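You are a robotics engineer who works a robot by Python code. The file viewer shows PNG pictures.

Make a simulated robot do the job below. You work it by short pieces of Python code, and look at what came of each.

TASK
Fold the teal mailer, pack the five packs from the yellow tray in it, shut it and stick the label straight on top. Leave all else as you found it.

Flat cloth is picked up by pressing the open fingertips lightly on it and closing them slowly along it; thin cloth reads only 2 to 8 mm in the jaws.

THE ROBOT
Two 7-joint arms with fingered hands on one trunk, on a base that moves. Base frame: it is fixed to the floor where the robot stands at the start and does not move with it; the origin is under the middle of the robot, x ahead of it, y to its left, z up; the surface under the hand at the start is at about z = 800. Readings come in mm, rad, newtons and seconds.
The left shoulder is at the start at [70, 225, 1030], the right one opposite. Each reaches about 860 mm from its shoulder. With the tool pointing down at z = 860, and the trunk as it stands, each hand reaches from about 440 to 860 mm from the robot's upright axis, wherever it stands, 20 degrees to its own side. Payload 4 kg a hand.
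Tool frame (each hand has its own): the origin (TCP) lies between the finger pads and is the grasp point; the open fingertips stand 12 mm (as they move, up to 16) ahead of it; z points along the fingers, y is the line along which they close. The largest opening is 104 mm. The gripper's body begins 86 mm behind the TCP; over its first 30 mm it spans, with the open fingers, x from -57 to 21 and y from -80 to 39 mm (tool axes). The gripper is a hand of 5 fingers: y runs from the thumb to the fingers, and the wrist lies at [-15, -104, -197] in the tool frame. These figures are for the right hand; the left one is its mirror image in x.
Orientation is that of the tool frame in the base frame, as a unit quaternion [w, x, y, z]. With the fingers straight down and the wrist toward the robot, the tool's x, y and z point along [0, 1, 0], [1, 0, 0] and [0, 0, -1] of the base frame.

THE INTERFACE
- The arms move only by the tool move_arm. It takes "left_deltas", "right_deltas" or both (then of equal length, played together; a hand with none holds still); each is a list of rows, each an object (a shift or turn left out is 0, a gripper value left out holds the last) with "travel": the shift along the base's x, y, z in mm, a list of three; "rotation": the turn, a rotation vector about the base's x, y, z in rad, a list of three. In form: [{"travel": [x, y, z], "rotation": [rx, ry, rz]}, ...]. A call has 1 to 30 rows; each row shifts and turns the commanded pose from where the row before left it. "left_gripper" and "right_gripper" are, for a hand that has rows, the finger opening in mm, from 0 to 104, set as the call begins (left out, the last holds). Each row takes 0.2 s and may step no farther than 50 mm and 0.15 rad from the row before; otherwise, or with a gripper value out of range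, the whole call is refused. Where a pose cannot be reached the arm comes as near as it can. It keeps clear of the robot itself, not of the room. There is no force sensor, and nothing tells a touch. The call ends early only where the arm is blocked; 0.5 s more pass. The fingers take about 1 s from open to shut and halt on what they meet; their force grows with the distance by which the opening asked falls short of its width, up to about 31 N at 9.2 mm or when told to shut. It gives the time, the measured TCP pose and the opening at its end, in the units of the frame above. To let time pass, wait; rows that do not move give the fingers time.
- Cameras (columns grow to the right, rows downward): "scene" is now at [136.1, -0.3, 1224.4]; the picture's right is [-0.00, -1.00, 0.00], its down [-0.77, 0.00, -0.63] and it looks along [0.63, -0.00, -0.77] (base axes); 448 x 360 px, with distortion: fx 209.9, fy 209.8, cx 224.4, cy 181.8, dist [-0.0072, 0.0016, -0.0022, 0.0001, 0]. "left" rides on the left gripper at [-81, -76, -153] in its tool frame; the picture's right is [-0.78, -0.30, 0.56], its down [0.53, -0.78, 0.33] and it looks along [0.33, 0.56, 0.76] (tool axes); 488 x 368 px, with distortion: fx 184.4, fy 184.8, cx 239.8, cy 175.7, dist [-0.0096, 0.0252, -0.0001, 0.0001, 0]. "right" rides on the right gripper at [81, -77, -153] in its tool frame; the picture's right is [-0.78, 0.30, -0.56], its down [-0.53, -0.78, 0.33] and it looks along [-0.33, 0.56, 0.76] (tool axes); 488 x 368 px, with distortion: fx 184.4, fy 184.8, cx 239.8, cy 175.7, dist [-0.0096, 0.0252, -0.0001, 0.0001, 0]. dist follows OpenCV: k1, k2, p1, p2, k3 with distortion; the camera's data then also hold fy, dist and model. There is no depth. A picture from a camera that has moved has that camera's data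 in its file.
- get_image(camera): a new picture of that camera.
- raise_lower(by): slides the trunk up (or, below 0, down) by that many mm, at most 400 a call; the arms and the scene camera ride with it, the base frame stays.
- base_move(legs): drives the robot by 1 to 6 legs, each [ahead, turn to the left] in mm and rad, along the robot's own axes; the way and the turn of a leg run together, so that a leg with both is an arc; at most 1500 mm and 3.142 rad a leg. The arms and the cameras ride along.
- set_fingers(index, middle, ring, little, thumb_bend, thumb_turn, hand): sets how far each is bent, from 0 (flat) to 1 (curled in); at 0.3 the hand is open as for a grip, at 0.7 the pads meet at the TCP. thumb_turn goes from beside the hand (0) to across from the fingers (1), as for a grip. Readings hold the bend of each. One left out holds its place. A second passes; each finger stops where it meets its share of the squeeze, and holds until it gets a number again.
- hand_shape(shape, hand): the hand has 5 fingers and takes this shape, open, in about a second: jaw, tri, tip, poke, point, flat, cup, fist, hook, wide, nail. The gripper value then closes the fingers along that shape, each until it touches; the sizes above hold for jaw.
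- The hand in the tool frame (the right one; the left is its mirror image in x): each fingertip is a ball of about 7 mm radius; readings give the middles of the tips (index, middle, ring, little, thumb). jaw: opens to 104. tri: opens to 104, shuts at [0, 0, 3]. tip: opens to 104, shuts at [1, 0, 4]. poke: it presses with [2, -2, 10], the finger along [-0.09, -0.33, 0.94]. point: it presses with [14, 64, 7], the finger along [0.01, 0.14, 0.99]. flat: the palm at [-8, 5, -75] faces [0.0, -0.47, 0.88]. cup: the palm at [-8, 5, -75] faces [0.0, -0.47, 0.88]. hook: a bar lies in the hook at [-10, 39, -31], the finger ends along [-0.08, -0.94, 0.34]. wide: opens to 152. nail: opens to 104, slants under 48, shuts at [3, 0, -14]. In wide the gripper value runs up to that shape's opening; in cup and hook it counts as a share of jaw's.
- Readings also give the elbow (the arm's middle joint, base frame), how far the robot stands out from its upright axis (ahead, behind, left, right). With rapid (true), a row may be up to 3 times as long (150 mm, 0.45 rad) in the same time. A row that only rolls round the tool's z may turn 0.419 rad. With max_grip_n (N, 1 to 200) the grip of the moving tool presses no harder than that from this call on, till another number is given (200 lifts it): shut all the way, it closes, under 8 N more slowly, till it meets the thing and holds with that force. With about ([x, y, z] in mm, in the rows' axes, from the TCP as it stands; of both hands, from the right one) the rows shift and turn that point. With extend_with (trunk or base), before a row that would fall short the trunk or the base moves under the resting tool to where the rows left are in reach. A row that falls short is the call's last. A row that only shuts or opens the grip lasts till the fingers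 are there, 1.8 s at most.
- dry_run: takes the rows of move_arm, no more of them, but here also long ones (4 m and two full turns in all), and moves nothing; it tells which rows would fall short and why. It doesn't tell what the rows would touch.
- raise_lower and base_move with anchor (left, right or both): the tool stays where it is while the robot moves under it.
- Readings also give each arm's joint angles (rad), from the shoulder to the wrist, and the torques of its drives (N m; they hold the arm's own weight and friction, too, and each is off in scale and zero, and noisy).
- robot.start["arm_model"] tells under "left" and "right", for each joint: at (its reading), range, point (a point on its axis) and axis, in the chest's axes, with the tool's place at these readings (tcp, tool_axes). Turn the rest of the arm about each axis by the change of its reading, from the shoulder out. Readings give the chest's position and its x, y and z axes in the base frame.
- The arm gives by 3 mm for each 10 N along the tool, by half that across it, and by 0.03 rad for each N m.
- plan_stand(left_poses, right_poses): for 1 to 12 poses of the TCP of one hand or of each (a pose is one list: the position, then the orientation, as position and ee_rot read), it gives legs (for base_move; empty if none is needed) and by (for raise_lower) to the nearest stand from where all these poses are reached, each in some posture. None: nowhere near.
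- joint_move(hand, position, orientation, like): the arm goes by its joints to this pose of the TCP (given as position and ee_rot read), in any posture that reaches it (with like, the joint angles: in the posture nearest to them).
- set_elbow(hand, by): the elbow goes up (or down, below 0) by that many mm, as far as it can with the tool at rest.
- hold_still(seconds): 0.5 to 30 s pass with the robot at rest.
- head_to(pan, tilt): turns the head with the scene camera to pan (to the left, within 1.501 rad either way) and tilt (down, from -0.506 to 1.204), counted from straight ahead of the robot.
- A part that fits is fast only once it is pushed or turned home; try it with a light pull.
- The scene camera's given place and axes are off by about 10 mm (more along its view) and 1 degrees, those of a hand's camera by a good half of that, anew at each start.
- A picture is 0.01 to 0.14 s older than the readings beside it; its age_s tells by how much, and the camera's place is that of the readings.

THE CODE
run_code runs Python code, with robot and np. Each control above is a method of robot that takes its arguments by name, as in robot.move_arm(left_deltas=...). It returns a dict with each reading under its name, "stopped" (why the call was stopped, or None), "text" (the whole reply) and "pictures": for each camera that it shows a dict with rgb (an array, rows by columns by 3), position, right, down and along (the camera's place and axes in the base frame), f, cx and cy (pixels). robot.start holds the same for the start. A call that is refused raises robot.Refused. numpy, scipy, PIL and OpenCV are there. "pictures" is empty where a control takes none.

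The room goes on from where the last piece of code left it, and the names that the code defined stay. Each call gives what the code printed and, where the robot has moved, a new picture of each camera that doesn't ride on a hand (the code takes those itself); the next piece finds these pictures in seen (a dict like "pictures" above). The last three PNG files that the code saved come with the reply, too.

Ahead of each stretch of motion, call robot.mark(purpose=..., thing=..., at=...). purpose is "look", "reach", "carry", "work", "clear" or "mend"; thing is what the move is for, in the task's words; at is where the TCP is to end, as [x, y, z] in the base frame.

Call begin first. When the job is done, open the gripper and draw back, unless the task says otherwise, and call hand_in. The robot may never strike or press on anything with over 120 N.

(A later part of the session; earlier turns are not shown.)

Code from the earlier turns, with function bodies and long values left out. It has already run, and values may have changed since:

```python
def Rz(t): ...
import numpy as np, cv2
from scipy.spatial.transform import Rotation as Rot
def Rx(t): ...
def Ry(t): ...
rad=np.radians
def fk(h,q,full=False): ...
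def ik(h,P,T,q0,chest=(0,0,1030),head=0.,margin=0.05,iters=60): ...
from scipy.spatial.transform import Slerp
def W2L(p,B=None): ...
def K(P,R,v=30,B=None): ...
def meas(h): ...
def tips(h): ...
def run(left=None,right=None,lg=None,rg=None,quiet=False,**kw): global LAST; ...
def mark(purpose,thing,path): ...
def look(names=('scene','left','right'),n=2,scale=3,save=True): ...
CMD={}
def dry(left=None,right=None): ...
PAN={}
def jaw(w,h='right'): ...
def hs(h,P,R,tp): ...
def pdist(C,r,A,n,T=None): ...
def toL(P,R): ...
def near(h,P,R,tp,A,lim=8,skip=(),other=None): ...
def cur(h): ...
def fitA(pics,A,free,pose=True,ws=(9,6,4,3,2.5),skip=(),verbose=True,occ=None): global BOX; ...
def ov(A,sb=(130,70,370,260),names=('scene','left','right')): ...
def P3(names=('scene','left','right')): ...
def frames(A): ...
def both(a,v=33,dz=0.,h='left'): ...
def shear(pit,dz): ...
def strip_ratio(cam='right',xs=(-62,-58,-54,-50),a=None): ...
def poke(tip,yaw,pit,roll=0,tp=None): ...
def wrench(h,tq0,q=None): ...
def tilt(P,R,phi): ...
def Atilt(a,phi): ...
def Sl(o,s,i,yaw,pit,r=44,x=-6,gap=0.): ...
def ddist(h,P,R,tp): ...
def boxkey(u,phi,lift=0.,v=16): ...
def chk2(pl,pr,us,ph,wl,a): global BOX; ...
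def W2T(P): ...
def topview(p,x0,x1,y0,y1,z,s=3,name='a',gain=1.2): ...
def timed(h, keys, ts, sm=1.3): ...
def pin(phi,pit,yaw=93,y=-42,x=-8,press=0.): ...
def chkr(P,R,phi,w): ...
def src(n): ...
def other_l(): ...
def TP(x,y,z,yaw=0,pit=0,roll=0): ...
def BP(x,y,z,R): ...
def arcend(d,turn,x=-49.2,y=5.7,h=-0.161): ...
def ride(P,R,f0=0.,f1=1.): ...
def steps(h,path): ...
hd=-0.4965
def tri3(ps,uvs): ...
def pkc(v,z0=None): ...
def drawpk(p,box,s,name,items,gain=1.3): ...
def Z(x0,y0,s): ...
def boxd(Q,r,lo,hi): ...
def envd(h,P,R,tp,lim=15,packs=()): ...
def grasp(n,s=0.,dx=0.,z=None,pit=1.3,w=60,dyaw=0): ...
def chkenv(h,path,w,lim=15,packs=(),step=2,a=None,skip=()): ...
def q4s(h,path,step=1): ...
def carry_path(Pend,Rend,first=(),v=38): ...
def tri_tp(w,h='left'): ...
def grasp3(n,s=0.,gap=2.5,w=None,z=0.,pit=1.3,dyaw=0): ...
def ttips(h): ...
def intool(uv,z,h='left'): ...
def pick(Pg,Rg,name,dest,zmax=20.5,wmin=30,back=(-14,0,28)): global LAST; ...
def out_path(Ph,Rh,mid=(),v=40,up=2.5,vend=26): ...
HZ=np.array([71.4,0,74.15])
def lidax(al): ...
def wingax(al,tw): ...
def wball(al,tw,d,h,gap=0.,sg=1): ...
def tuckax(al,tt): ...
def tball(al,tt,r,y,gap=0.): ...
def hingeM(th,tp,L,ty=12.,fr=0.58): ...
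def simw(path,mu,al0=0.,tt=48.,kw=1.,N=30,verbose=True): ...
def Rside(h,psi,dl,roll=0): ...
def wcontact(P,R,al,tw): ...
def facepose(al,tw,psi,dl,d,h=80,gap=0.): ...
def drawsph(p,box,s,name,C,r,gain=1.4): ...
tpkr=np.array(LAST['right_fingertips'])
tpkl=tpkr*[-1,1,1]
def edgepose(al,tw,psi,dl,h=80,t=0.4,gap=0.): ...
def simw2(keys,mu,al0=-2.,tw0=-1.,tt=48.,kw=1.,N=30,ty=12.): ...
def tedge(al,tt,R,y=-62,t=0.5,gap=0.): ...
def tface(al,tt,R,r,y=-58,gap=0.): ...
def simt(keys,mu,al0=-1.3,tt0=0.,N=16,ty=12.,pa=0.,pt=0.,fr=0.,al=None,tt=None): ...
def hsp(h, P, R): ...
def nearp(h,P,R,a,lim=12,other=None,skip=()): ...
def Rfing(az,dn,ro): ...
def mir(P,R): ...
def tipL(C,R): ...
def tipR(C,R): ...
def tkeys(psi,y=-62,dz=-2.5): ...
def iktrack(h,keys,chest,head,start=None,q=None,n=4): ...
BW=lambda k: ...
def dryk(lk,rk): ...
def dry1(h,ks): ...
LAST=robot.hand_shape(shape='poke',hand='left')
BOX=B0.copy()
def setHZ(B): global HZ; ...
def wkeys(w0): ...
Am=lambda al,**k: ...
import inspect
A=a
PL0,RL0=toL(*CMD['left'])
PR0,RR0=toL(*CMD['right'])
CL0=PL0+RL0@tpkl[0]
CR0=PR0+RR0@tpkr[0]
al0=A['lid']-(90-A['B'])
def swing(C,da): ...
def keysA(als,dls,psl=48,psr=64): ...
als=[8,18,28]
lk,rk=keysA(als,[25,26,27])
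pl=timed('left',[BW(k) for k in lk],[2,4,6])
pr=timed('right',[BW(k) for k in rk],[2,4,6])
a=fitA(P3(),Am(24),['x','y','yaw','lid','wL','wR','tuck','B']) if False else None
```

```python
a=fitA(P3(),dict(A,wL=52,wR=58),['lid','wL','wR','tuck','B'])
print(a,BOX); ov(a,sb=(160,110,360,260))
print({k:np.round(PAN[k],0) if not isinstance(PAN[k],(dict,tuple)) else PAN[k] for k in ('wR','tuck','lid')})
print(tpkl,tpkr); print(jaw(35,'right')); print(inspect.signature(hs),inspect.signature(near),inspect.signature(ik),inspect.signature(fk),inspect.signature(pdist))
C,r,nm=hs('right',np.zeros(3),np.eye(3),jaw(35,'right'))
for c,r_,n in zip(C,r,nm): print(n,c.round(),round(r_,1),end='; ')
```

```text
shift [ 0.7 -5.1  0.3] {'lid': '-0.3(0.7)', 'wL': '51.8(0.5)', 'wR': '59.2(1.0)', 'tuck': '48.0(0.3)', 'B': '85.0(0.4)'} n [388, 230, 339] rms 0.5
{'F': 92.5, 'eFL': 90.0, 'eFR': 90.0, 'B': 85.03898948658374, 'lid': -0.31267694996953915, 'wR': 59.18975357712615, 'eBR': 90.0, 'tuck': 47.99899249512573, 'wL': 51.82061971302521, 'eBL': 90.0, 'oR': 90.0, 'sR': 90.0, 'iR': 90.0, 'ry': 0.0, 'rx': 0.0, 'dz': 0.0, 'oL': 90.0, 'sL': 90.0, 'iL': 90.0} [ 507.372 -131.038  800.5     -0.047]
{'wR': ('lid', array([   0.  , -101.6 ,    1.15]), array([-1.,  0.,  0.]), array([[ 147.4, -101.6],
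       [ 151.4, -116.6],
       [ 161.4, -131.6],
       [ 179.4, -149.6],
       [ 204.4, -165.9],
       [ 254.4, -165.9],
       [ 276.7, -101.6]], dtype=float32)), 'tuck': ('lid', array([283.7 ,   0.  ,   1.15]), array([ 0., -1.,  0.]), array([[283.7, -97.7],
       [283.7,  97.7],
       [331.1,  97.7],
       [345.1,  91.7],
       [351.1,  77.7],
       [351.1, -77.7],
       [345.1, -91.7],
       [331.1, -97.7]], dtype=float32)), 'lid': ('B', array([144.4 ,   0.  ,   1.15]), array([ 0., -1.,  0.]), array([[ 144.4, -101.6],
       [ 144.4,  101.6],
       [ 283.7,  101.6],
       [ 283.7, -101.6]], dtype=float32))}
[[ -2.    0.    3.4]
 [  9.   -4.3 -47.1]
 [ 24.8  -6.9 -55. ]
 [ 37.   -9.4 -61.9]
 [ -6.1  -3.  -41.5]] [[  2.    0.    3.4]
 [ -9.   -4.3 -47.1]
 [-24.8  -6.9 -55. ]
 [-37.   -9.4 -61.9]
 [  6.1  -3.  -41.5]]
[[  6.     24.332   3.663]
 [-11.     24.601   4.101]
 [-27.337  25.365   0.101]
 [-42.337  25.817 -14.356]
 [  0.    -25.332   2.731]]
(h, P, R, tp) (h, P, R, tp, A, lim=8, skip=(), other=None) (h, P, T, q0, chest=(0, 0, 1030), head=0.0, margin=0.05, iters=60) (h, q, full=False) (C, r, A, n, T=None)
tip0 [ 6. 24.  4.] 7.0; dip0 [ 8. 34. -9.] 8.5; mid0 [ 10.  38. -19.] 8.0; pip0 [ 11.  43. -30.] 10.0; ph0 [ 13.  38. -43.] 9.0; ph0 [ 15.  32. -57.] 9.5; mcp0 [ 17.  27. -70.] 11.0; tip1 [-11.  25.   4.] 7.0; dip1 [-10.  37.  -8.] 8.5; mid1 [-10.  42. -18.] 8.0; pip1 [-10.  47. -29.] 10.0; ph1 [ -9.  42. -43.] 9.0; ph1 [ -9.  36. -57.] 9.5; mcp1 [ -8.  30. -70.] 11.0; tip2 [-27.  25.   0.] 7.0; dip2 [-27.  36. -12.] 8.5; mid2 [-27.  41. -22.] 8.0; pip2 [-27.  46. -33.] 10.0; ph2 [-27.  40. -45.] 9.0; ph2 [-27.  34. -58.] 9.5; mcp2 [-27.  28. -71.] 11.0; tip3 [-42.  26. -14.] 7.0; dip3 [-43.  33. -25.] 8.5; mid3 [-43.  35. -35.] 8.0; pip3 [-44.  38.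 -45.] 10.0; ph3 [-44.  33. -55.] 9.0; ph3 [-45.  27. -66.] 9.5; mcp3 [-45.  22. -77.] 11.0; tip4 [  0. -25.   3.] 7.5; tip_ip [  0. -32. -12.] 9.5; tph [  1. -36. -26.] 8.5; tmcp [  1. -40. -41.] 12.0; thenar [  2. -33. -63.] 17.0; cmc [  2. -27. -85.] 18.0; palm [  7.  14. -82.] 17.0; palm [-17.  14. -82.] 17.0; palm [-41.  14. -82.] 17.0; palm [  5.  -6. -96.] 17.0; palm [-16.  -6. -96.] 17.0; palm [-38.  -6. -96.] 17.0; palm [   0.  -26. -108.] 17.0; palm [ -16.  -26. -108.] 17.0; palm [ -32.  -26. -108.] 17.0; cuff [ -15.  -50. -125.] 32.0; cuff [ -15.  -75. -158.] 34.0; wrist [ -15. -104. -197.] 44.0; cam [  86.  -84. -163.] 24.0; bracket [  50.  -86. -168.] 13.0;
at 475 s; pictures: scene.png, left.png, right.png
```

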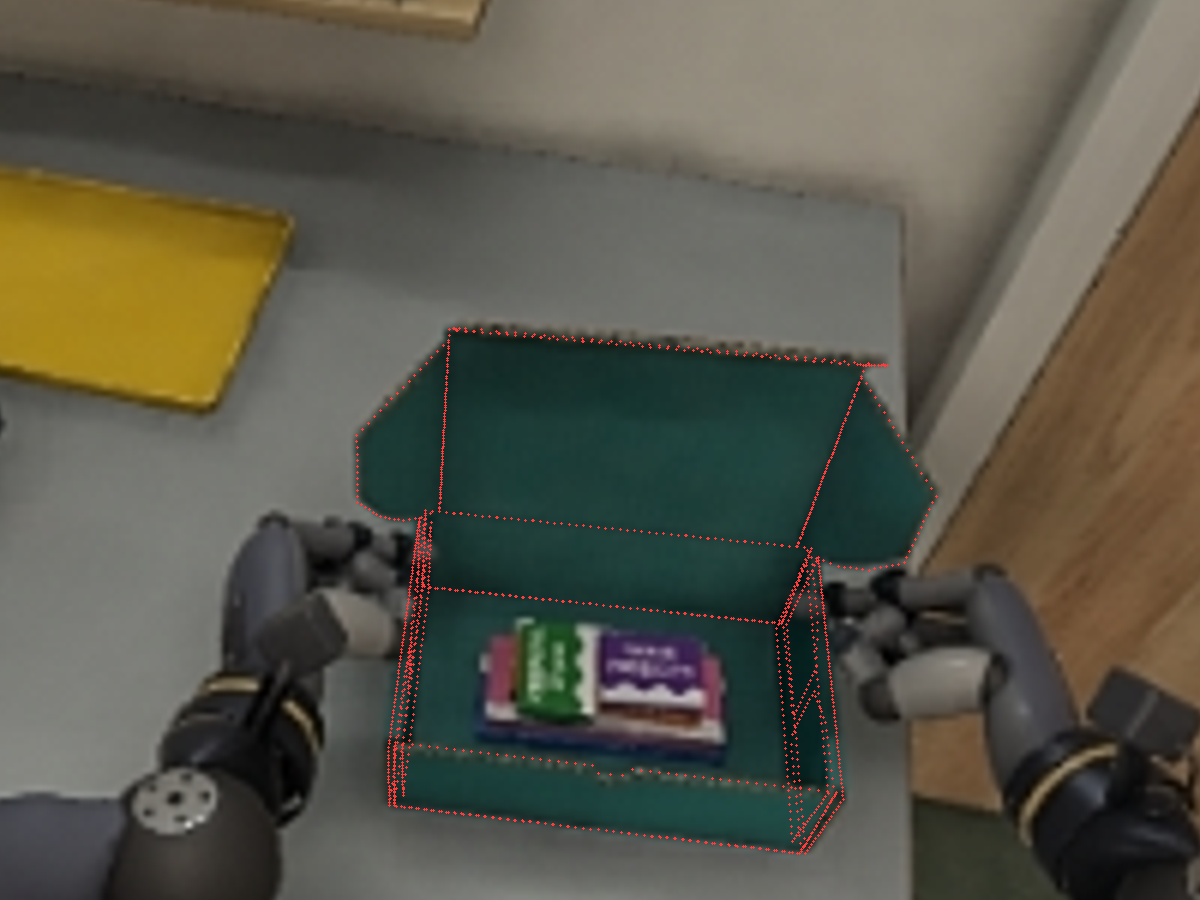

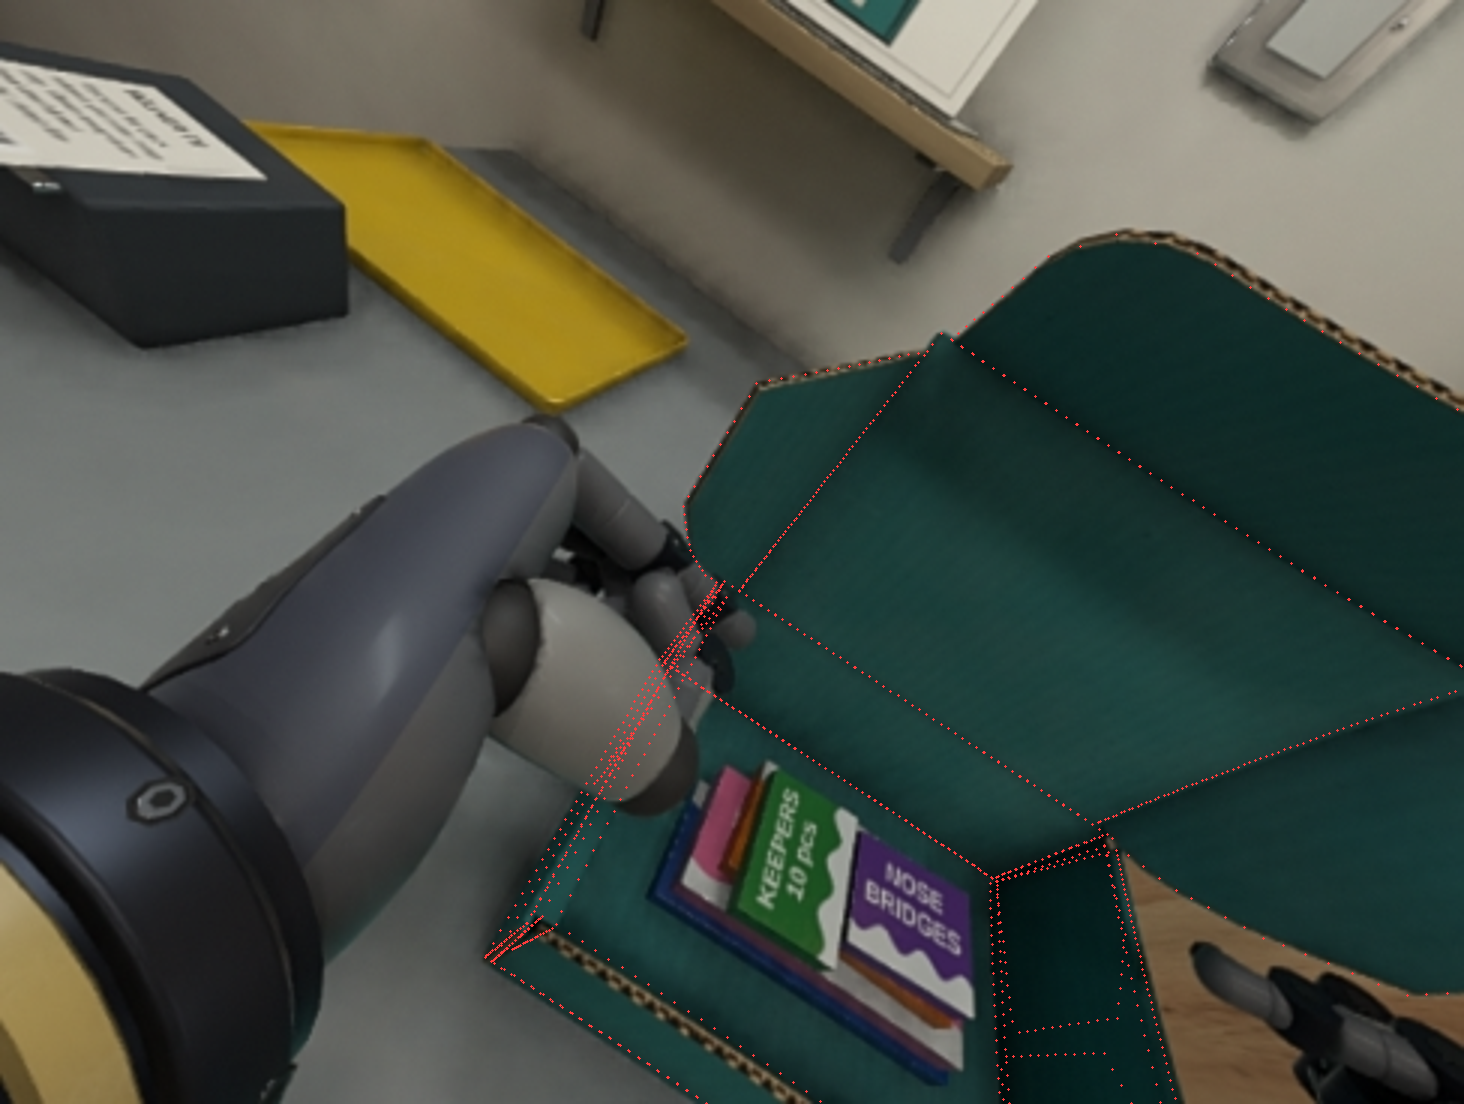

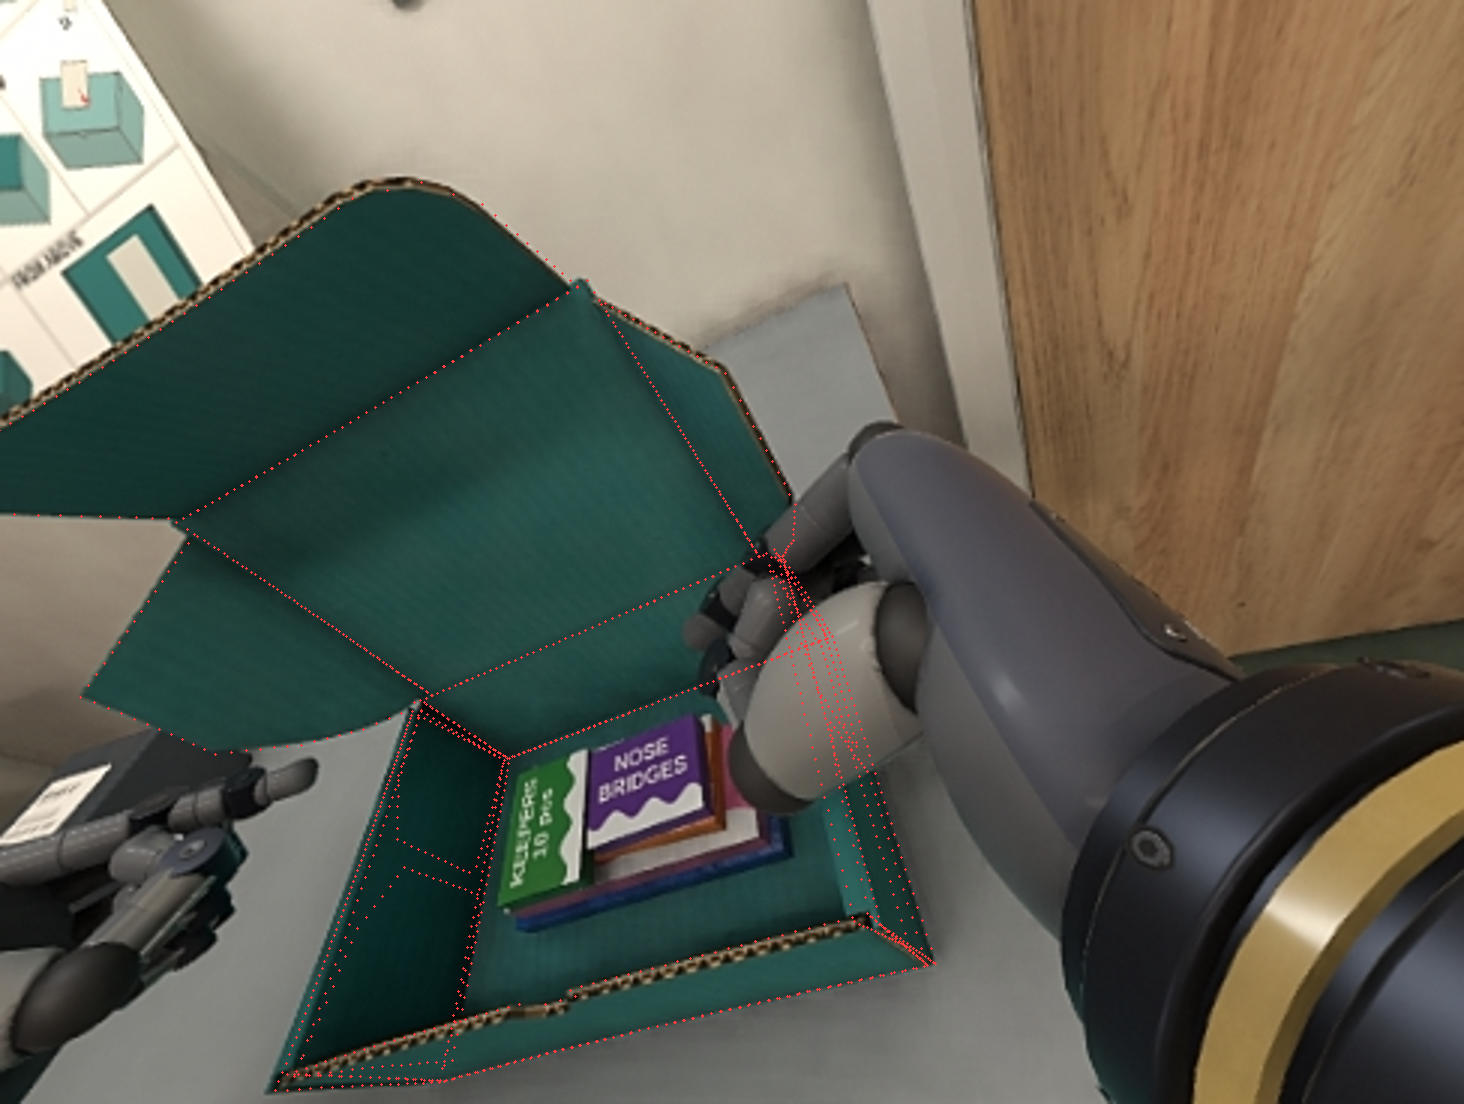

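```python
A=a; setHZ(A['B']); al0=A['lid']-(90-A['B']); print(al0,HZ)
RC=np.array([[0,1,0],[1,0,0],[0,0,-1.]]).T
def Rcor(yaw,roll,pit): return Rz(rad(yaw))@Rx(rad(roll))@Ry(rad(-pit))@RC   # right hand, lid frame
print(Rcor(0,30,0)[:,2],Rcor(0,0,30)[:,2],Rcor(30,0,0)[:,1])
def corner(al,tw,R,w,d,h,gap=0.,da=None):
    Rw=Ry(rad(-(al if da is None else da)))@R; return wball(al,tw,d,h,0.5+gap,-1)-Rw@jaw(w,'right')[4],Rw
def inlid(C,al): return (np.atleast_2d(C)-HZ)@Ry(rad(-al))
def solvew(R,tw,d,h):
    ws=np.arange(5,104,2.); xs=[]
    for w in ws:
        P,Rw=corner(0,tw,R,w,d,h); xs.append(inlid(jaw(w,'right')[0]@Rw.T+P,0)[0,0])
    return np.interp(8.2,xs,ws) if xs[-1]>8.2 else None
def clr(h,P,R,w,am,ex=('tip0','tip4')):
    C,r,nm=hs(h,P,R,jaw(w,h)); T=frames(am); best=(99,'')
    for n in PAN:
        if n[0]=='e' or n=='base': continue
        d=pdist(C,r,am,n,T)
        for i in np.argsort(d):
            if nm[i] not in ex:
                if d[i]<best[0]: best=(round(float(d[i]),1),n+'~'+nm[i])
                break
    return best
res=[]
for yaw in (10,20,30,40):
  for roll in (15,30,45,60,75):
    for pit in (-30,-15,0,15):
      R=Rcor(yaw,roll,pit)
      for d,h in ((38,105),(38,92)):
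        w=solvew(R,96,d,h)
        if w is None: continue
        P,Rw=corner(0,96,R,w,d,h); I=inlid(jaw(w,'right')[0]@Rw.T+P,0)[0]
        if I[1]<-92 or I[2]>130: continue
        c0=clr('right',P,Rw,w,Am(0,wL=96,wR=96)); c1=clr('right',*corner(55,96,R,w,d,h),w,Am(55,wL=96,wR=96))
        res.append((min(c0[0],c1[0]),yaw,roll,pit,d,h,round(w),I.round(),c0,c1))
res.sort(key=lambda x:-x[0])
for r in res[:45]: print(r)
print(LAST['chest'] if 'chest' in LAST else [k for k in LAST])
```

```text
-5.273687463385794 [77.713  0.    73.877]
[ 0.     0.5   -0.866] [ 0.5    0.    -0.866] [0.866 0.5   0.   ]
(7.9, 40, 45, 15, 38, 105, 44, array([  8., -74., 119.]), (7.9, 'lid~tip1'), (7.9, 'lid~tip1'))
(7.9, 40, 45, 15, 38, 92, 44, array([  8., -74., 106.]), (7.9, 'lid~tip1'), (7.9, 'lid~tip1'))
(7.8, 40, 45, 0, 38, 105, 51, array([  8., -61., 109.]), (7.8, 'lid~tip1'), (7.8, 'lid~tip1'))
(7.8, 40, 45, 0, 38, 92, 51, array([  8., -61.,  96.]), (7.8, 'lid~tip1'), (7.8, 'lid~tip1'))
(7.6, 30, 30, 0, 38, 105, 43, array([  8., -73., 107.]), (7.6, 'lid~tip1'), (7.6, 'lid~tip1'))
(7.6, 30, 30, 0, 38, 92, 43, array([  8., -73.,  94.]), (7.6, 'lid~tip1'), (7.6, 'lid~tip1'))
(7.1, 40, 30, 0, 38, 105, 51, array([  8., -60., 107.]), (7.1, 'wR~tip_ip'), (7.1, 'wR~tip_ip'))
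(7.1, 40, 30, 0, 38, 92, 51, array([  8., -60.,  94.]), (7.1, 'wR~tip_ip'), (7.1, 'wR~tip_ip'))
(6.5, 30, 30, 15, 38, 105, 40, array([  8., -81., 120.]), (6.5, 'lid~dip0'), (6.5, 'lid~dip0'))
(6.5, 30, 30, 15, 38, 92, 40, array([  8., -81., 107.]), (6.5, 'lid~dip0'), (6.5, 'lid~dip0'))
(6.3, 30, 45, 15, 38, 105, 38, array([  8., -85., 118.]), (6.3, 'lid~tip1'), (6.3, 'lid~tip1'))
(6.3, 30, 45, 15, 38, 92, 38, array([  8., -85., 105.]), (6.3, 'lid~tip1'), (6.3, 'lid~tip1'))
(6.3, 40, 30, 15, 38, 105, 47, array([  8., -70., 121.]), (6.3, 'lid~dip0'), (6.3, 'lid~dip0'))
(6.3, 40, 30, 15, 38, 92, 47, array([  8., -70., 108.]), (6.3, 'lid~dip0'), (6.3, 'lid~dip0'))
(6.2, 30, 45, 0, 38, 105, 42, array([  8., -74., 109.]), (6.2, 'lid~tip1'), (6.2, 'lid~tip1'))
(6.2, 30, 45, 0, 38, 92, 42, array([  8., -74.,  96.]), (6.2, 'lid~tip1'), (6.2, 'lid~tip1'))
(6.0, 30, 45, -15, 38, 105, 52, array([  8., -59.,  96.]), (6.0, 'lid~tip1'), (6.0, 'lid~tip1'))
(6.0, 30, 45, -15, 38, 92, 52, array([  8., -59.,  83.]), (6.0, 'lid~tip1'), (6.0, 'lid~tip1'))
(5.6, 20, 30, 15, 38, 105, 36, array([  8., -90., 119.]), (5.6, 'wR~tip1'), (5.6, 'wR~tip1'))
(5.6, 20, 30, 15, 38, 92, 36, array([  8., -90., 106.]), (5.6, 'wR~tip1'), (5.6, 'wR~tip1'))
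(5.6, 40, 45, -15, 38, 105, 66, array([  8., -41.,  94.]), (5.6, 'wR~tip_ip'), (5.6, 'wR~tip_ip'))
(5.6, 40, 45, -15, 38, 92, 66, array([  8., -41.,  81.]), (5.6, 'wR~tip_ip'), (5.6, 'wR~tip_ip'))
(5.6, 40, 60, 15, 38, 105, 41, array([  8., -78., 117.]), (5.6, 'lid~tip1'), (5.6, 'lid~tip1'))
(5.6, 40, 60, 15, 38, 92, 41, array([  8., -78., 104.]), (5.6, 'lid~tip1'), (5.6, 'lid~tip1'))
(5.5, 40, 60, 0, 38, 105, 50, array([  8., -62., 110.]), (5.5, 'lid~tip1'), (5.5, 'lid~tip1'))
(5.5, 40, 60, 0, 38, 92, 50, array([  8., -62.,  97.]), (5.5, 'lid~tip1'), (5.5, 'lid~tip1'))
(5.3, 20, 30, 0, 38, 105, 37, array([  8., -83., 107.]), (5.3, 'lid~tip1'), (5.3, 'lid~tip1'))
(5.3, 20, 30, 0, 38, 92, 37, array([  8., -83.,  94.]), (5.3, 'lid~tip1'), (5.3, 'lid~tip1'))
(5.2, 20, 30, -15, 38, 105, 42, array([  8., -75.,  94.]), (5.2, 'lid~tip1'), (5.2, 'lid~tip1'))
(5.2, 20, 30, -15, 38, 92, 42, array([  8., -75.,  81.]), (5.2, 'lid~tip1'), (5.2, 'lid~tip1'))
(5.2, 30, 30, -15, 38, 105, 50, array([  8., -63.,  93.]), (5.2, 'wR~tip_ip'), (5.2, 'wR~tip_ip'))
(5.2, 30, 30, -15, 38, 92, 50, array([  8., -63.,  80.]), (5.2, 'wR~tip_ip'), (5.2, 'wR~tip_ip'))
(5.2, 40, 60, -15, 38, 105, 69, array([  8., -38.,  99.]), (5.2, 'lid~tip1'), (5.2, 'lid~tip1'))
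(5.2, 40, 60, -15, 38, 92, 69, array([  8., -38.,  86.]), (5.2, 'lid~tip1'), (5.2, 'lid~tip1'))
(5.0, 20, 15, 15, 38, 105, 38, array([  8., -86., 119.]), (5.0, 'lid~dip0'), (5.0, 'lid~dip0'))
(5.0, 20, 15, 15, 38, 92, 38, array([  8., -86., 106.]), (5.0, 'lid~dip0'), (5.0, 'lid~dip0'))
(4.7, 30, 15, 0, 38, 105, 43, array([  8., -72., 106.]), (4.7, 'wR~tip_ip'), (4.7, 'wR~tip_ip'))
(4.6, 30, 15, 0, 38, 92, 43, array([  8., -72.,  93.]), (4.6, 'wR~tip_ip'), (4.6, 'wR~tip_ip'))
(4.5, 30, 15, 15, 38, 105, 43, array([  8., -77., 120.]), (4.5, 'lid~dip0'), (4.5, 'lid~dip0'))
(4.5, 30, 15, 15, 38, 92, 43, array([  8., -77., 107.]), (4.5, 'lid~dip0'), (4.5, 'lid~dip0'))
(4.5, 30, 60, 15, 38, 105, 37, array([  8., -88., 116.]), (4.5, 'lid~tip1'), (4.5, 'lid~tip1'))
(4.5, 30, 60, 15, 38, 92, 37, array([  8., -88., 103.]), (4.5, 'lid~tip1'), (4.5, 'lid~tip1'))
(4.5, 40, 15, 0, 38, 92, 52, array([  8., -59.,  93.]), (4.5, 'wR~tip_ip'), (4.5, 'wR~tip_ip'))
(4.4, 30, 60, 0, 38, 105, 42, array([  8., -75., 110.]), (4.4, 'lid~tip1'), (4.4, 'lid~tip1'))
(4.4, 30, 60, 0, 38, 92, 42, array([  8., -75.,  97.]), (4.4, 'lid~tip1'), (4.4, 'lid~tip1'))
['stopped', 'text', 'time', 'left_position', 'left_ee_rot', 'left_gripper_width', 'left_shape', 'left_bend', 'left_fingertips', 'left_joint angles', 'left_joint torques', 'left_elbow', 'right_position', 'right_ee_rot', 'right_gripper_width', 'right_shape', 'right_bend', 'right_fingertips', 'right_joint angles', 'right_joint torques', 'right_elbow', "left joints allow a turn about the tool's z of", "right joints allow a turn about the tool's z of", 'trunk travel left (down, up)', 'robot x, y, heading', 'stands out', 'chest position', 'chest axes', 'head pan, tilt', 'pictures']
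at 475 s; pictures: none, as the robot has not moved
```

```python
CHEST=np.array(LAST['chest position']); print(CHEST,hd)
print(robot.start['arm_model']['right'] if False else [np.round(j['range'],2).tolist() for j in robot.start['arm_model']['right']['joints']] if 'joints' in robot.start['arm_model']['right'] else robot.start['arm_model']['right'].keys())
for yaw,roll,pit,w in ((30,45,0,42),(30,30,0,43),(30,45,15,38),(30,45,-15,52),(35,60,0,45)):
    print('--',yaw,roll,pit)
    R=Rcor(yaw,roll,pit)
    rk=[corner(al,96,R,w,38,100) for al in (-5,20,45,65)]; lk=[mir(*k) for k in rk]
    iktrack('right',[BW(k) for k in rk],CHEST,hd,start=CMD['right'],n=8)
    iktrack('left',[BW(k) for k in lk],CHEST,hd,start=CMD['left'],n=8)
```

```text
[  40.2  -27.2 1275.3] -0.4965
dict_keys(['at', 'range', 'point', 'axis', 'slides', 'tcp', 'tool_axes'])
-- 30 45 0
   r [ 74. -93. 176.] e0 [ 1.07  0.05 -0.92  0.72  1.73 -1.32 -0.28] elbow [ -43. -132.  328.]
   r [ 31. -93. 165.] e0 [ 0.75  0.28 -0.79  1.31  1.62 -1.06 -0.43] elbow [-131. -185.  251.]
   r [ -3. -93. 137.] e0 [ 0.41  0.29 -0.57  1.51  1.63 -0.95 -0.95] elbow [-215. -163.  190.]
   r [-20. -93. 105.] e0 [ 0.21  0.18 -0.37  1.45  1.77 -1.03 -1.56] elbow [-258. -113.  161.]
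   l [ 74.  93. 176.] e0 [ 0.12  1.05 -0.27  1.85  1.62 -0.8   0.39] elbow [-48. 645. 309.]
   l [ 31.  93. 165.] e0 [-0.29  1.08 -0.12  2.14  1.14 -0.39  0.44] elbow [-106.  672.  319.]
   l [ -3.  93. 137.] e0 [-0.54  0.87 -0.11  2.19  0.29 -0.08  0.62] elbow [-183.  657.  281.]
   l [-20.  93. 105.] e0 [-0.6   0.66 -0.15  2.04  0.23  0.26  0.19] elbow [-236.  621.  247.]
-- 30 30 0
   r [ 74. -93. 177.] e0 [ 1.1   0.14 -1.08  0.99  1.6  -1.19 -0.16] elbow [ -50. -159.  336.]
   r [ 31. -93. 166.] e0 [ 0.8   0.39 -0.96  1.54  1.37 -0.87 -0.23] elbow [-140. -215.  267.]
   r [ -4. -93. 137.] e0 [ 0.41  0.44 -0.77  1.72  1.41 -0.58 -0.78] elbow [-238. -202.  203.]
   r [-20. -93. 106.] e0 [ 0.07  0.18 -0.37  1.61  1.72 -0.78 -1.7 ] elbow [-302.  -97.  151.]
   l [ 74.  93. 177.] e0 [ 0.32  1.15 -0.5   1.97  1.31 -0.84  0.64] elbow [-22. 651. 344.]
   l [ 31.  93. 166.] e0 [-0.01  1.27 -0.5   2.28  0.32 -0.55  1.23] elbow [-60. 680. 369.]
   l [ -4.  93. 137.] e0 [-0.31  1.11 -0.57  2.3  -0.85 -0.62  1.69] elbow [-111.  675.  322.]
   l [-20.  93. 106.] e0 [-0.07  1.07 -1.06  2.09 -1.52 -0.96  1.98] elbow [-88. 657. 302.]
-- 30 45 15
   r [ 74. -99. 181.] e0 [ 0.87  0.19 -0.8   1.09  1.63 -1.09 -0.16] elbow [ -94. -167.  276.]
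   r [ 29. -99. 170.] e0 [ 0.54  0.27 -0.59  1.43  1.62 -0.94 -0.55] elbow [-180. -168.  208.]
   r [ -7. -99. 140.] e0 [ 0.25  0.17 -0.34  1.45  1.79 -1.01 -1.25] elbow [-244. -115.  164.]
   r [-25. -99. 107.] e0 [ 0.19  0.05 -0.19  1.25  1.96 -1.25 -1.84] elbow [-251.  -75.  155.]
   l [ 74.  99. 181.] e0 [ 0.    1.29 -0.44  2.02  1.29 -0.25  0.8 ] elbow [-57. 681. 376.]
   l [ 29.  99. 170.] e0 [-0.49  0.96 -0.05  2.18  0.43 -0.13  0.96] elbow [-155.  669.  299.]
   l [ -7.  99. 140.] e0 [-0.61  0.67 -0.07  2.08  0.22  0.25  0.52] elbow [-236.  625.  251.]
   l [-25.  99. 107.] e0 [-0.19  1.03 -0.89  1.84  1.    0.98 -0.43] elbow [-109.  657.  293.]
-- 30 45 -15
   r [ 74. -86. 170.] e18 [ 1.28 -0.25 -0.95  0.08  1.69 -1.56 -0.55] elbow [ -2. -44. 396.]
   r [ 34. -86. 160.] e0 [ 0.96  0.21 -0.99  1.12  1.66 -1.2  -0.39] elbow [ -81. -175.  299.]
   r [  2. -86. 133.] e0 [ 0.64  0.36 -0.84  1.51  1.51 -0.95 -0.66] elbow [-168. -198.  233.]
   r [-14. -86. 103.] e0 [ 0.36  0.33 -0.64  1.58  1.55 -0.84 -1.17] elbow [-236. -167.  185.]
   l [ 74.  86. 170.] e0 [ 0.37  0.93 -0.39  1.64  1.7  -1.16  0.29] elbow [ -6. 605. 292.]
   l [ 34.  86. 160.] e0 [ 0.03  1.08 -0.29  2.03  1.37 -0.73  0.31] elbow [-60. 654. 315.]
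   l [  2.  86. 133.] e0 [-0.18  1.2  -0.45  2.22  0.23 -0.32  1.01] elbow [-83. 679. 346.]
   l [-14.  86. 103.] e0 [-0.45  0.94 -0.34  2.18 -0.72 -0.24  1.34] elbow [-158.  660.  286.]
-- 35 60 0
   r [ 74. -91. 176.] e15 [ 1.2  -0.18 -0.7   0.08  1.74 -1.57 -0.57] elbow [-11. -69. 372.]
   r [ 31. -91. 165.] e0 [ 0.84  0.14 -0.74  0.94  1.81 -1.32 -0.61] elbow [ -94. -150.  266.]
   r [ -3. -91. 137.] e0 [ 0.57  0.22 -0.59  1.23  1.79 -1.22 -1.  ] elbow [-163. -156.  212.]
   r [-19. -91. 105.] e0 [ 0.41  0.19 -0.47  1.24  1.84 -1.24 -1.46] elbow [-202. -135.  184.]
   l [ 74.  91. 176.] e0 [ 1.23  1.27 -1.83  1.65 -0.05  0.56  2.48] elbow [ 26. 647. 432.]
   l [ 31.  91. 165.] e0 [ 0.67  1.39 -1.33  1.92  0.22  0.29  1.7 ] elbow [-22. 675. 416.]
   l [ -3.  91. 137.] e0 [ 0.    1.32 -0.8   2.02  0.89  0.32  0.45] elbow [-61. 684. 380.]
   l [-19.  91. 105.] e0 [ 0.01  1.24 -0.98  1.96  1.02  0.57 -0.12] elbow [-65. 676. 354.]
at 475 s; pictures: none, as the robot has not moved
```

```python
RK=Rcor(32,45,12); wK=solvew(RK,97,38,100); print(wK, inlid(jaw(wK,'right')[0]@RK.T+corner(0,97,RK,wK,38,100)[0],0))
wK=round(wK)
def ck(al,tw,d=38,h=100,gap=0,back=0):
    P,R=corner(al,tw,RK,wK,d,h,gap); return P-back*R[:,2],R
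preR=ck(al0,59,38,100,14,25); preL=mir(*ck(al0,52,38,100,14,25)); print(preR[0],preL[0])
PLc,RLc=toL(*CMD['left']); PRc,RRc=toL(*CMD['right']); print(PLc,PRc)
def sl2(Ra,Rb,s): return Slerp([0,1],Rot.from_matrix([Ra,Rb]))(s).as_matrix()
print(Rot.from_matrix(preR[1]@RRc.T).magnitude(),Rot.from_matrix(preL[1]@RLc.T).magnitude())
lk=[(np.array([8,140,130.]),sl2(RLc,preL[1],0.15)),(np.array([25,175,180.]),sl2(RLc,preL[1],0.55)),preL]
rk=[(np.array([6,-135,128.]),sl2(RRc,preR[1],0.15)),(np.array([25,-170,180.]),sl2(RRc,preR[1],0.55)),preR]
pl=timed('left',[BW(k) for k in lk],[2,6,10]); pr=timed('right',[BW(k) for k in rk],[2,6,10]); print(steps('left',pl),steps('right',pr))
for i,(l,r) in enumerate(zip(pl,pr)): print(i,toL(*l)[0].round(),nearp('left',*toL(*l),A,16),nearp('right',*toL(*r),A,16),envd('left',*l,tpkl,30),envd('right',*r,tpkr,30))
for w in (104,70,wK): print(w,clr('left',*preL,w,A,()),clr('right',*preR,w,A,()))
rk2=[ck(al0,59,gap=6),ck(al0,75),ck(al0,97),ck(20,97),ck(45,97),ck(58,97)]; lk2=[mir(*ck(al0,52,gap=6)),mir(*ck(al0,72))]+[mir(*k) for k in rk2[2:]]
for l,r,(al,tl,tr) in zip(lk2,rk2,[(al0,52,59),(al0,72,75),(al0,97,97),(20,97,97),(45,97,97),(58,97,97)]):
    am=Am(al,wL=tl,wR=tr); print(al,r[0].round(),clr('left',*l,wK,am,('tip4',)),clr('right',*r,wK,am),envd('left',*BW(l),jaw(wK,'left'),40))
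dryk(lk+lk2,rk+rk2)
```

```text
39.81704529639668 [[  8.2   -79.884 111.607]]
[  98.594 -148.934  195.715] [103.48  151.191 195.264]
[ 15.587 108.687 118.856] [  9.457 -92.463 114.41 ]
0.8960486932181145 1.1542057813071298
(20.9, 0.13) (21.3, 0.101)
0 [ 14. 115. 121.] ['wL~pip1 14'] ['wR~pip1 4'] [] []
1 [ 10. 130. 126.] ['wL~dip0 14'] ['wR~dip0 11', 'wR~pip0 16'] [] []
2 [ 10. 143. 135.] ['wL~tip0 13'] ['wR~tip0 12'] [] []
3 [ 14. 152. 147.] ['wL~tip0 11'] ['wR~tip0 10'] [] []
4 [ 18. 161. 159.] ['wL~tip0 14'] ['wR~tip0 13'] [] []
5 [ 22. 169. 172.] [] [] [] []
6 [ 33. 172. 181.] [] [] [] []
7 [ 51. 167. 185.] [] [] [] []
8 [ 71. 161. 189.] [] [] [] []
9 [ 91. 155. 193.] [] [] [] []
10 [103. 151. 195.] [] [] [] []
11 [103. 151. 195.] [] [] [] []
104 (25.0, 'wL~tip4') (29.2, 'wR~tip4')
70 (27.1, 'wL~tip4') (29.9, 'wR~tip4')
40 (30.5, 'wL~tip4') (31.5, 'wR~tip4')
-5.273687463385794 [  88. -125.  179.] (12.1, 'wL~tip_ip') (13.3, 'wR~tip_ip') []
-5.273687463385794 [  79. -111.  180.] (5.5, 'lid~tip0') (9.5, 'wR~tip_ip') []
-5.273687463385794 [ 74. -96. 181.] (0.2, 'lid~tip0') (6.8, 'lid~tip1') []
20 [ 29. -96. 169.] (0.2, 'lid~tip0') (6.8, 'lid~tip1') []
45 [ -6. -96. 140.] (0.2, 'lid~tip0') (6.8, 'lid~tip1') []
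58 [-19. -96. 119.] (0.2, 'lid~tip0') (6.8, 'lid~tip1') []
every row is in reach
at 475 s; pictures: scene
```

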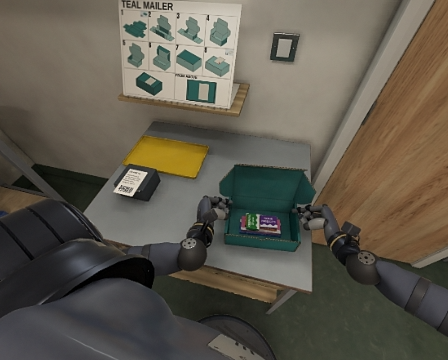

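```python
lk=[(np.array([2,138,130.]),sl2(RLc,preL[1],0.15)),(np.array([20,175,182.]),sl2(RLc,preL[1],0.55)),preL]
rk=[(np.array([-4,-130,127.]),sl2(RRc,preR[1],0.15)),(np.array([18,-170,182.]),sl2(RRc,preR[1],0.55)),preR]
pl=timed('left',[BW(k) for k in lk],[2,5.5,9.7]); pr=timed('right',[BW(k) for k in rk],[2,5.5,9.7]); print(steps('left',pl),steps('right',pr))
mark('mend','mailer wings and lid',pl); run(pl,pr)
LAST=robot.hand_shape(shape='jaw',hand='left'); LAST=robot.hand_shape(shape='jaw',hand='right')
look(); ov(A,sb=(160,110,360,260))
```

```text
(20.9, 0.132) (20.4, 0.102)
t 477.9 stopped: None
  left at [102.5 150.8 196.1] ypr [-27.1   5.1 -47.7] err [-1.  -0.4  0.8] rot [-0.     0.004 -0.001] w 0.1
    q [0.243, 1.459, -0.677, 1.859, -0.771, 0.325, 2.981] tq [8.76, 17.62, 8.69, 2.53, 0.13, -0.58, -0.1] elbow [-146.  533.  429.]
  right at [ 100.1 -149.7  196.6] ypr [27.2  5.5 47.7] err [ 1.5 -0.7  0.9] rot [ 0.002 -0.001 -0.001] w 0.1
    q [1.276, 0.202, -1.491, 0.681, 2.461, -1.075, -0.513] tq [22.54, -0.25, 2.84, 1.33, 0.86, -0.01, -0.04] elbow [-243. -328.  380.]
at 481 s; pictures: scene, scene.png, left.png, right.png
```

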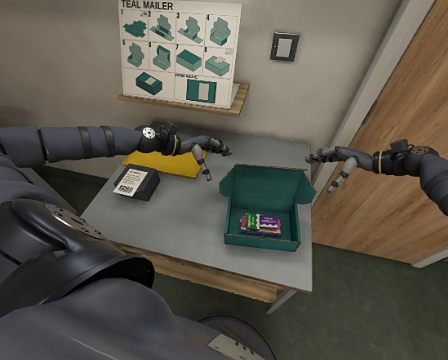

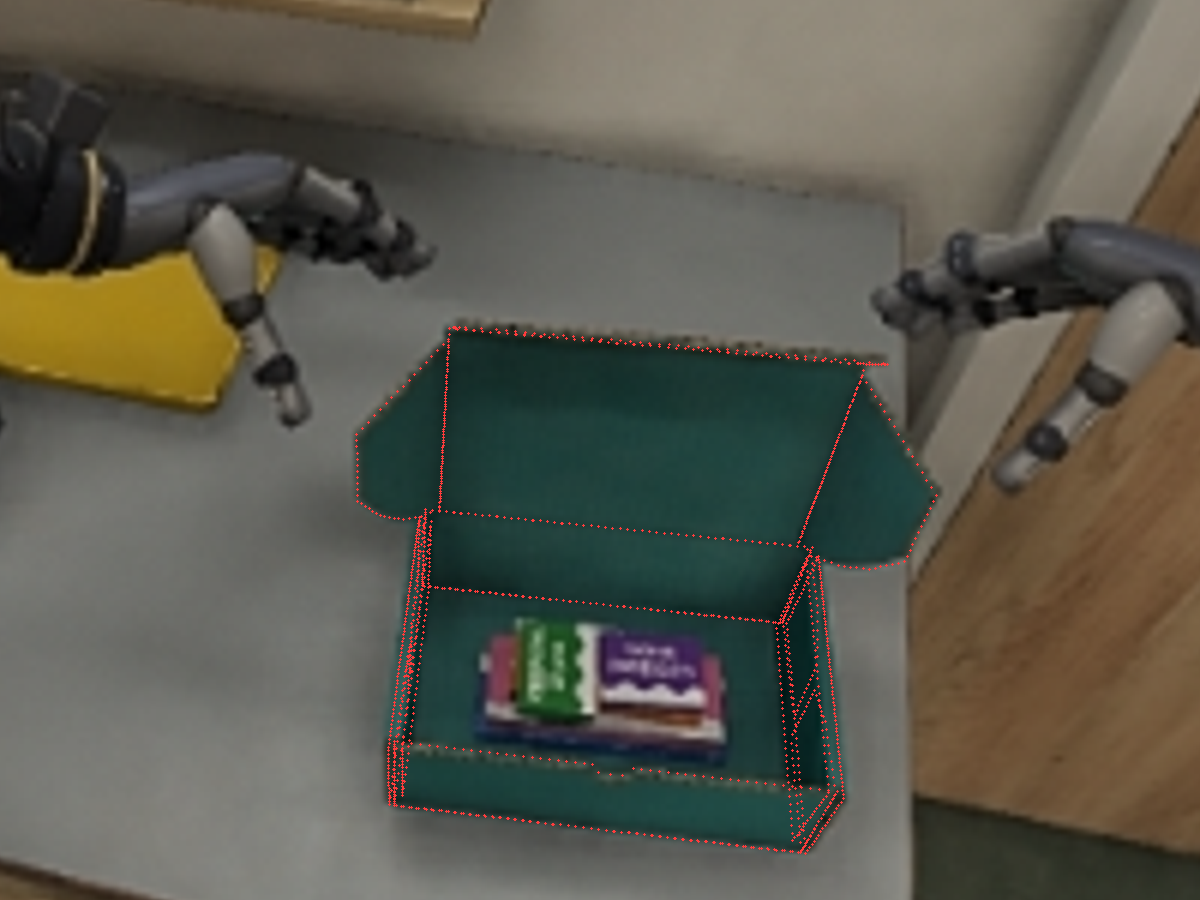

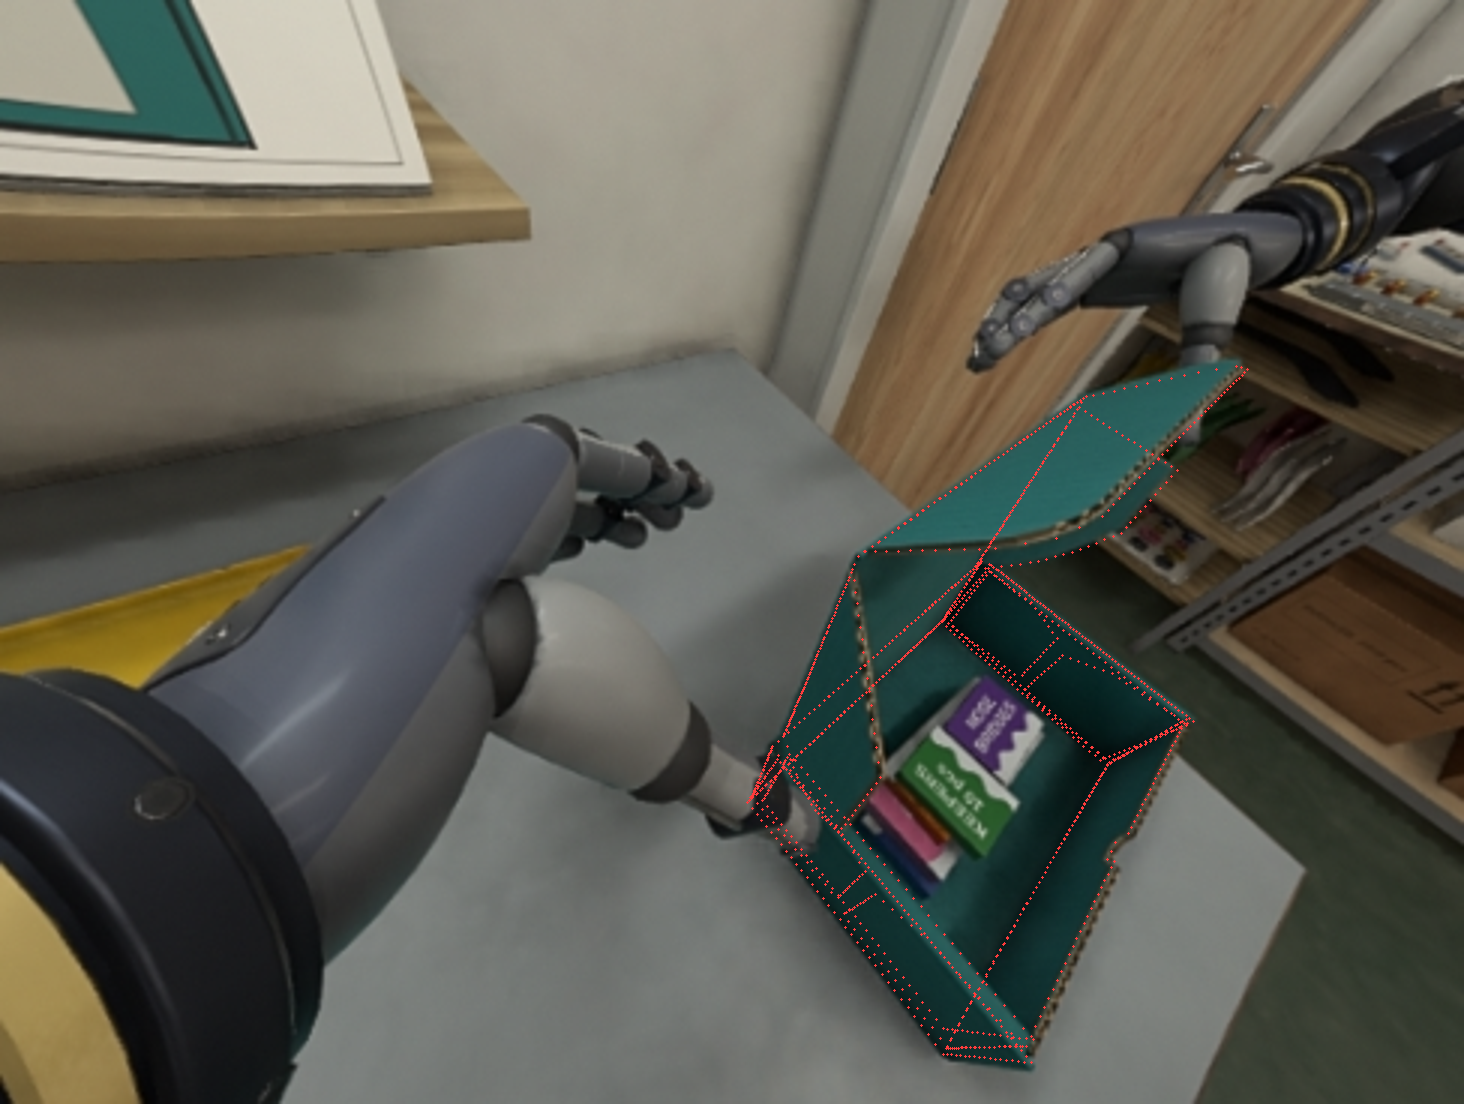

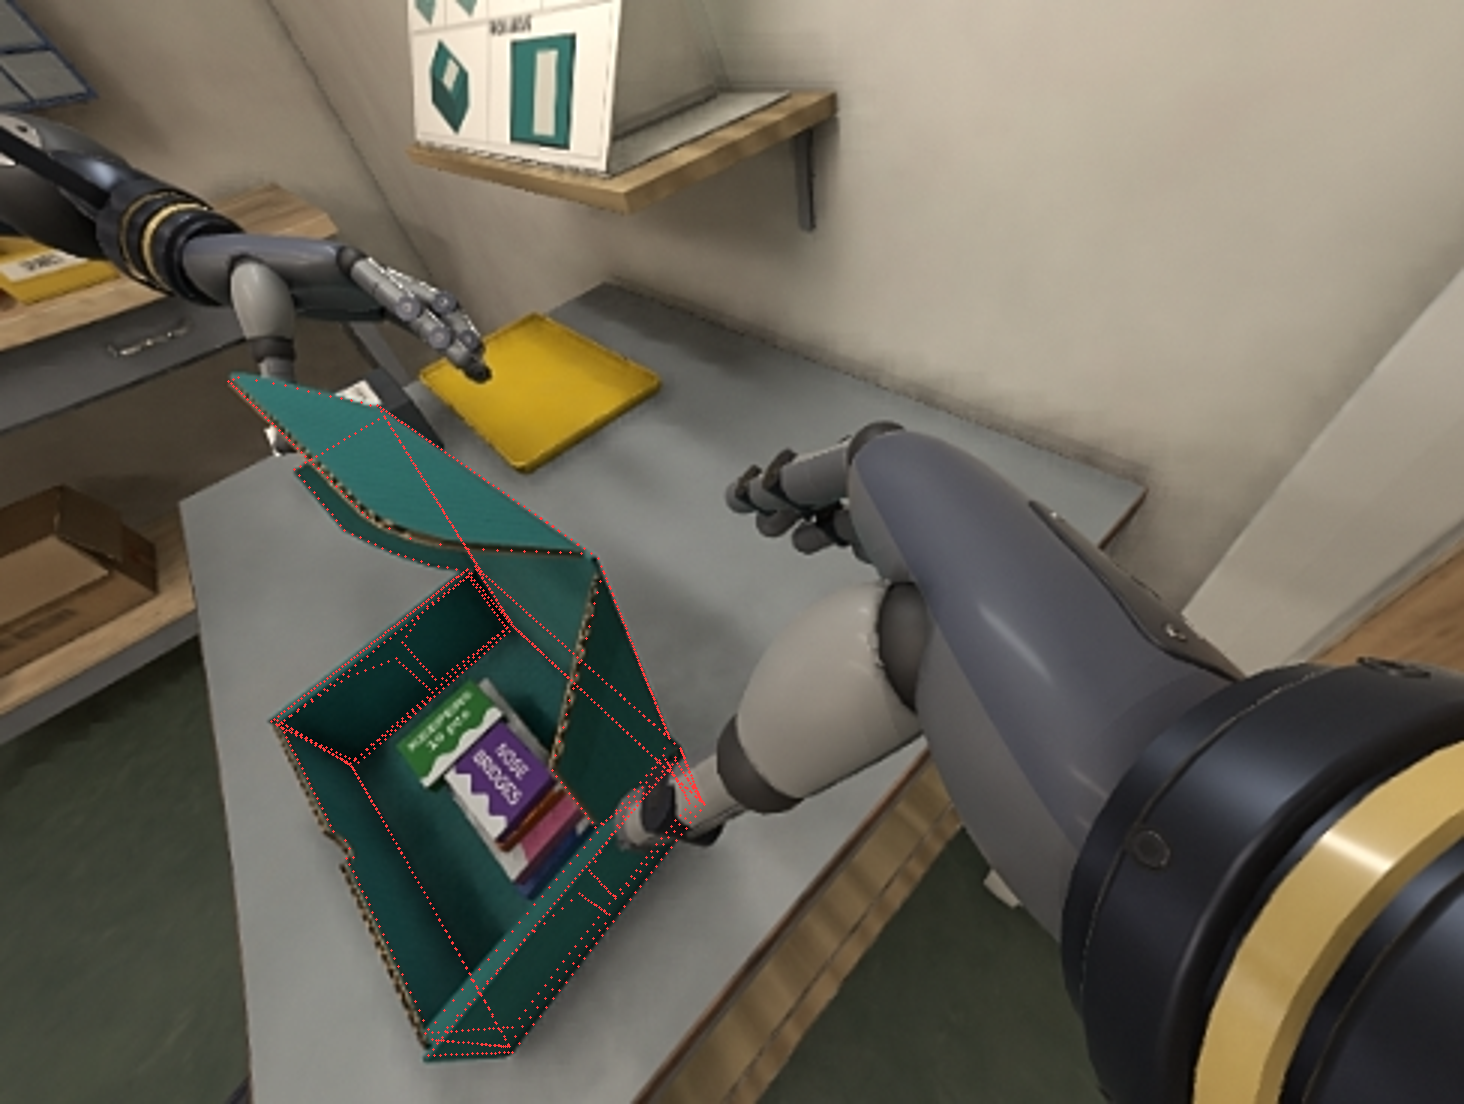

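```python
PICS9=P3()
a=fitA(P3(),A,['lid','wL','wR','tuck','B','F']); A=a; setHZ(A['B']); al0=A['lid']-(90-A['B']); print(al0,BOX)
rk=[ck(al0,59,gap=6),ck(al0,77),ck(al0,97),ck(6,97),ck(18,97)]; lk=[mir(*ck(al0,52,gap=6)),mir(*ck(al0,74))]+[mir(*k) for k in rk[2:]]
ts=[4,6.5,9,11,13]
pl=timed('left',[BW(k) for k in lk],ts); pr=timed('right',[BW(k) for k in rk],ts); print(steps('left',pl),steps('right',pr))
ex=[ck(30,97),ck(45,97),ck(58,97)]
dry(pl+[BW(mir(*k)) for k in ex],pr+[BW(k) for k in ex])
print(robot.start['arm_model']['left']['range'])
```

```text
shift [-0.8  1.2  0.1] {'lid': '1.0(0.4)', 'wL': '54.1(0.5)', 'wR': '58.0(0.4)', 'tuck': '46.7(0.3)', 'B': '83.8(0.3)', 'F': '93.2(0.2)'} n [460, 374, 386] rms 0.52
-5.211987526692843 [ 506.663 -129.821  800.5     -0.045]
(11.1, 0.104) (11.1, 0.104)
dry 18 rows: every row is in reach
[[-1.15192, 2.96706], [-0.40143, 2.56563], [-2.56563, 2.56563], [0.03491, 2.51327], [-2.86234, 2.86234], [-2.00713, 2.00713], [-3.00197, 3.00197]]
at 483 s; pictures: scene
```

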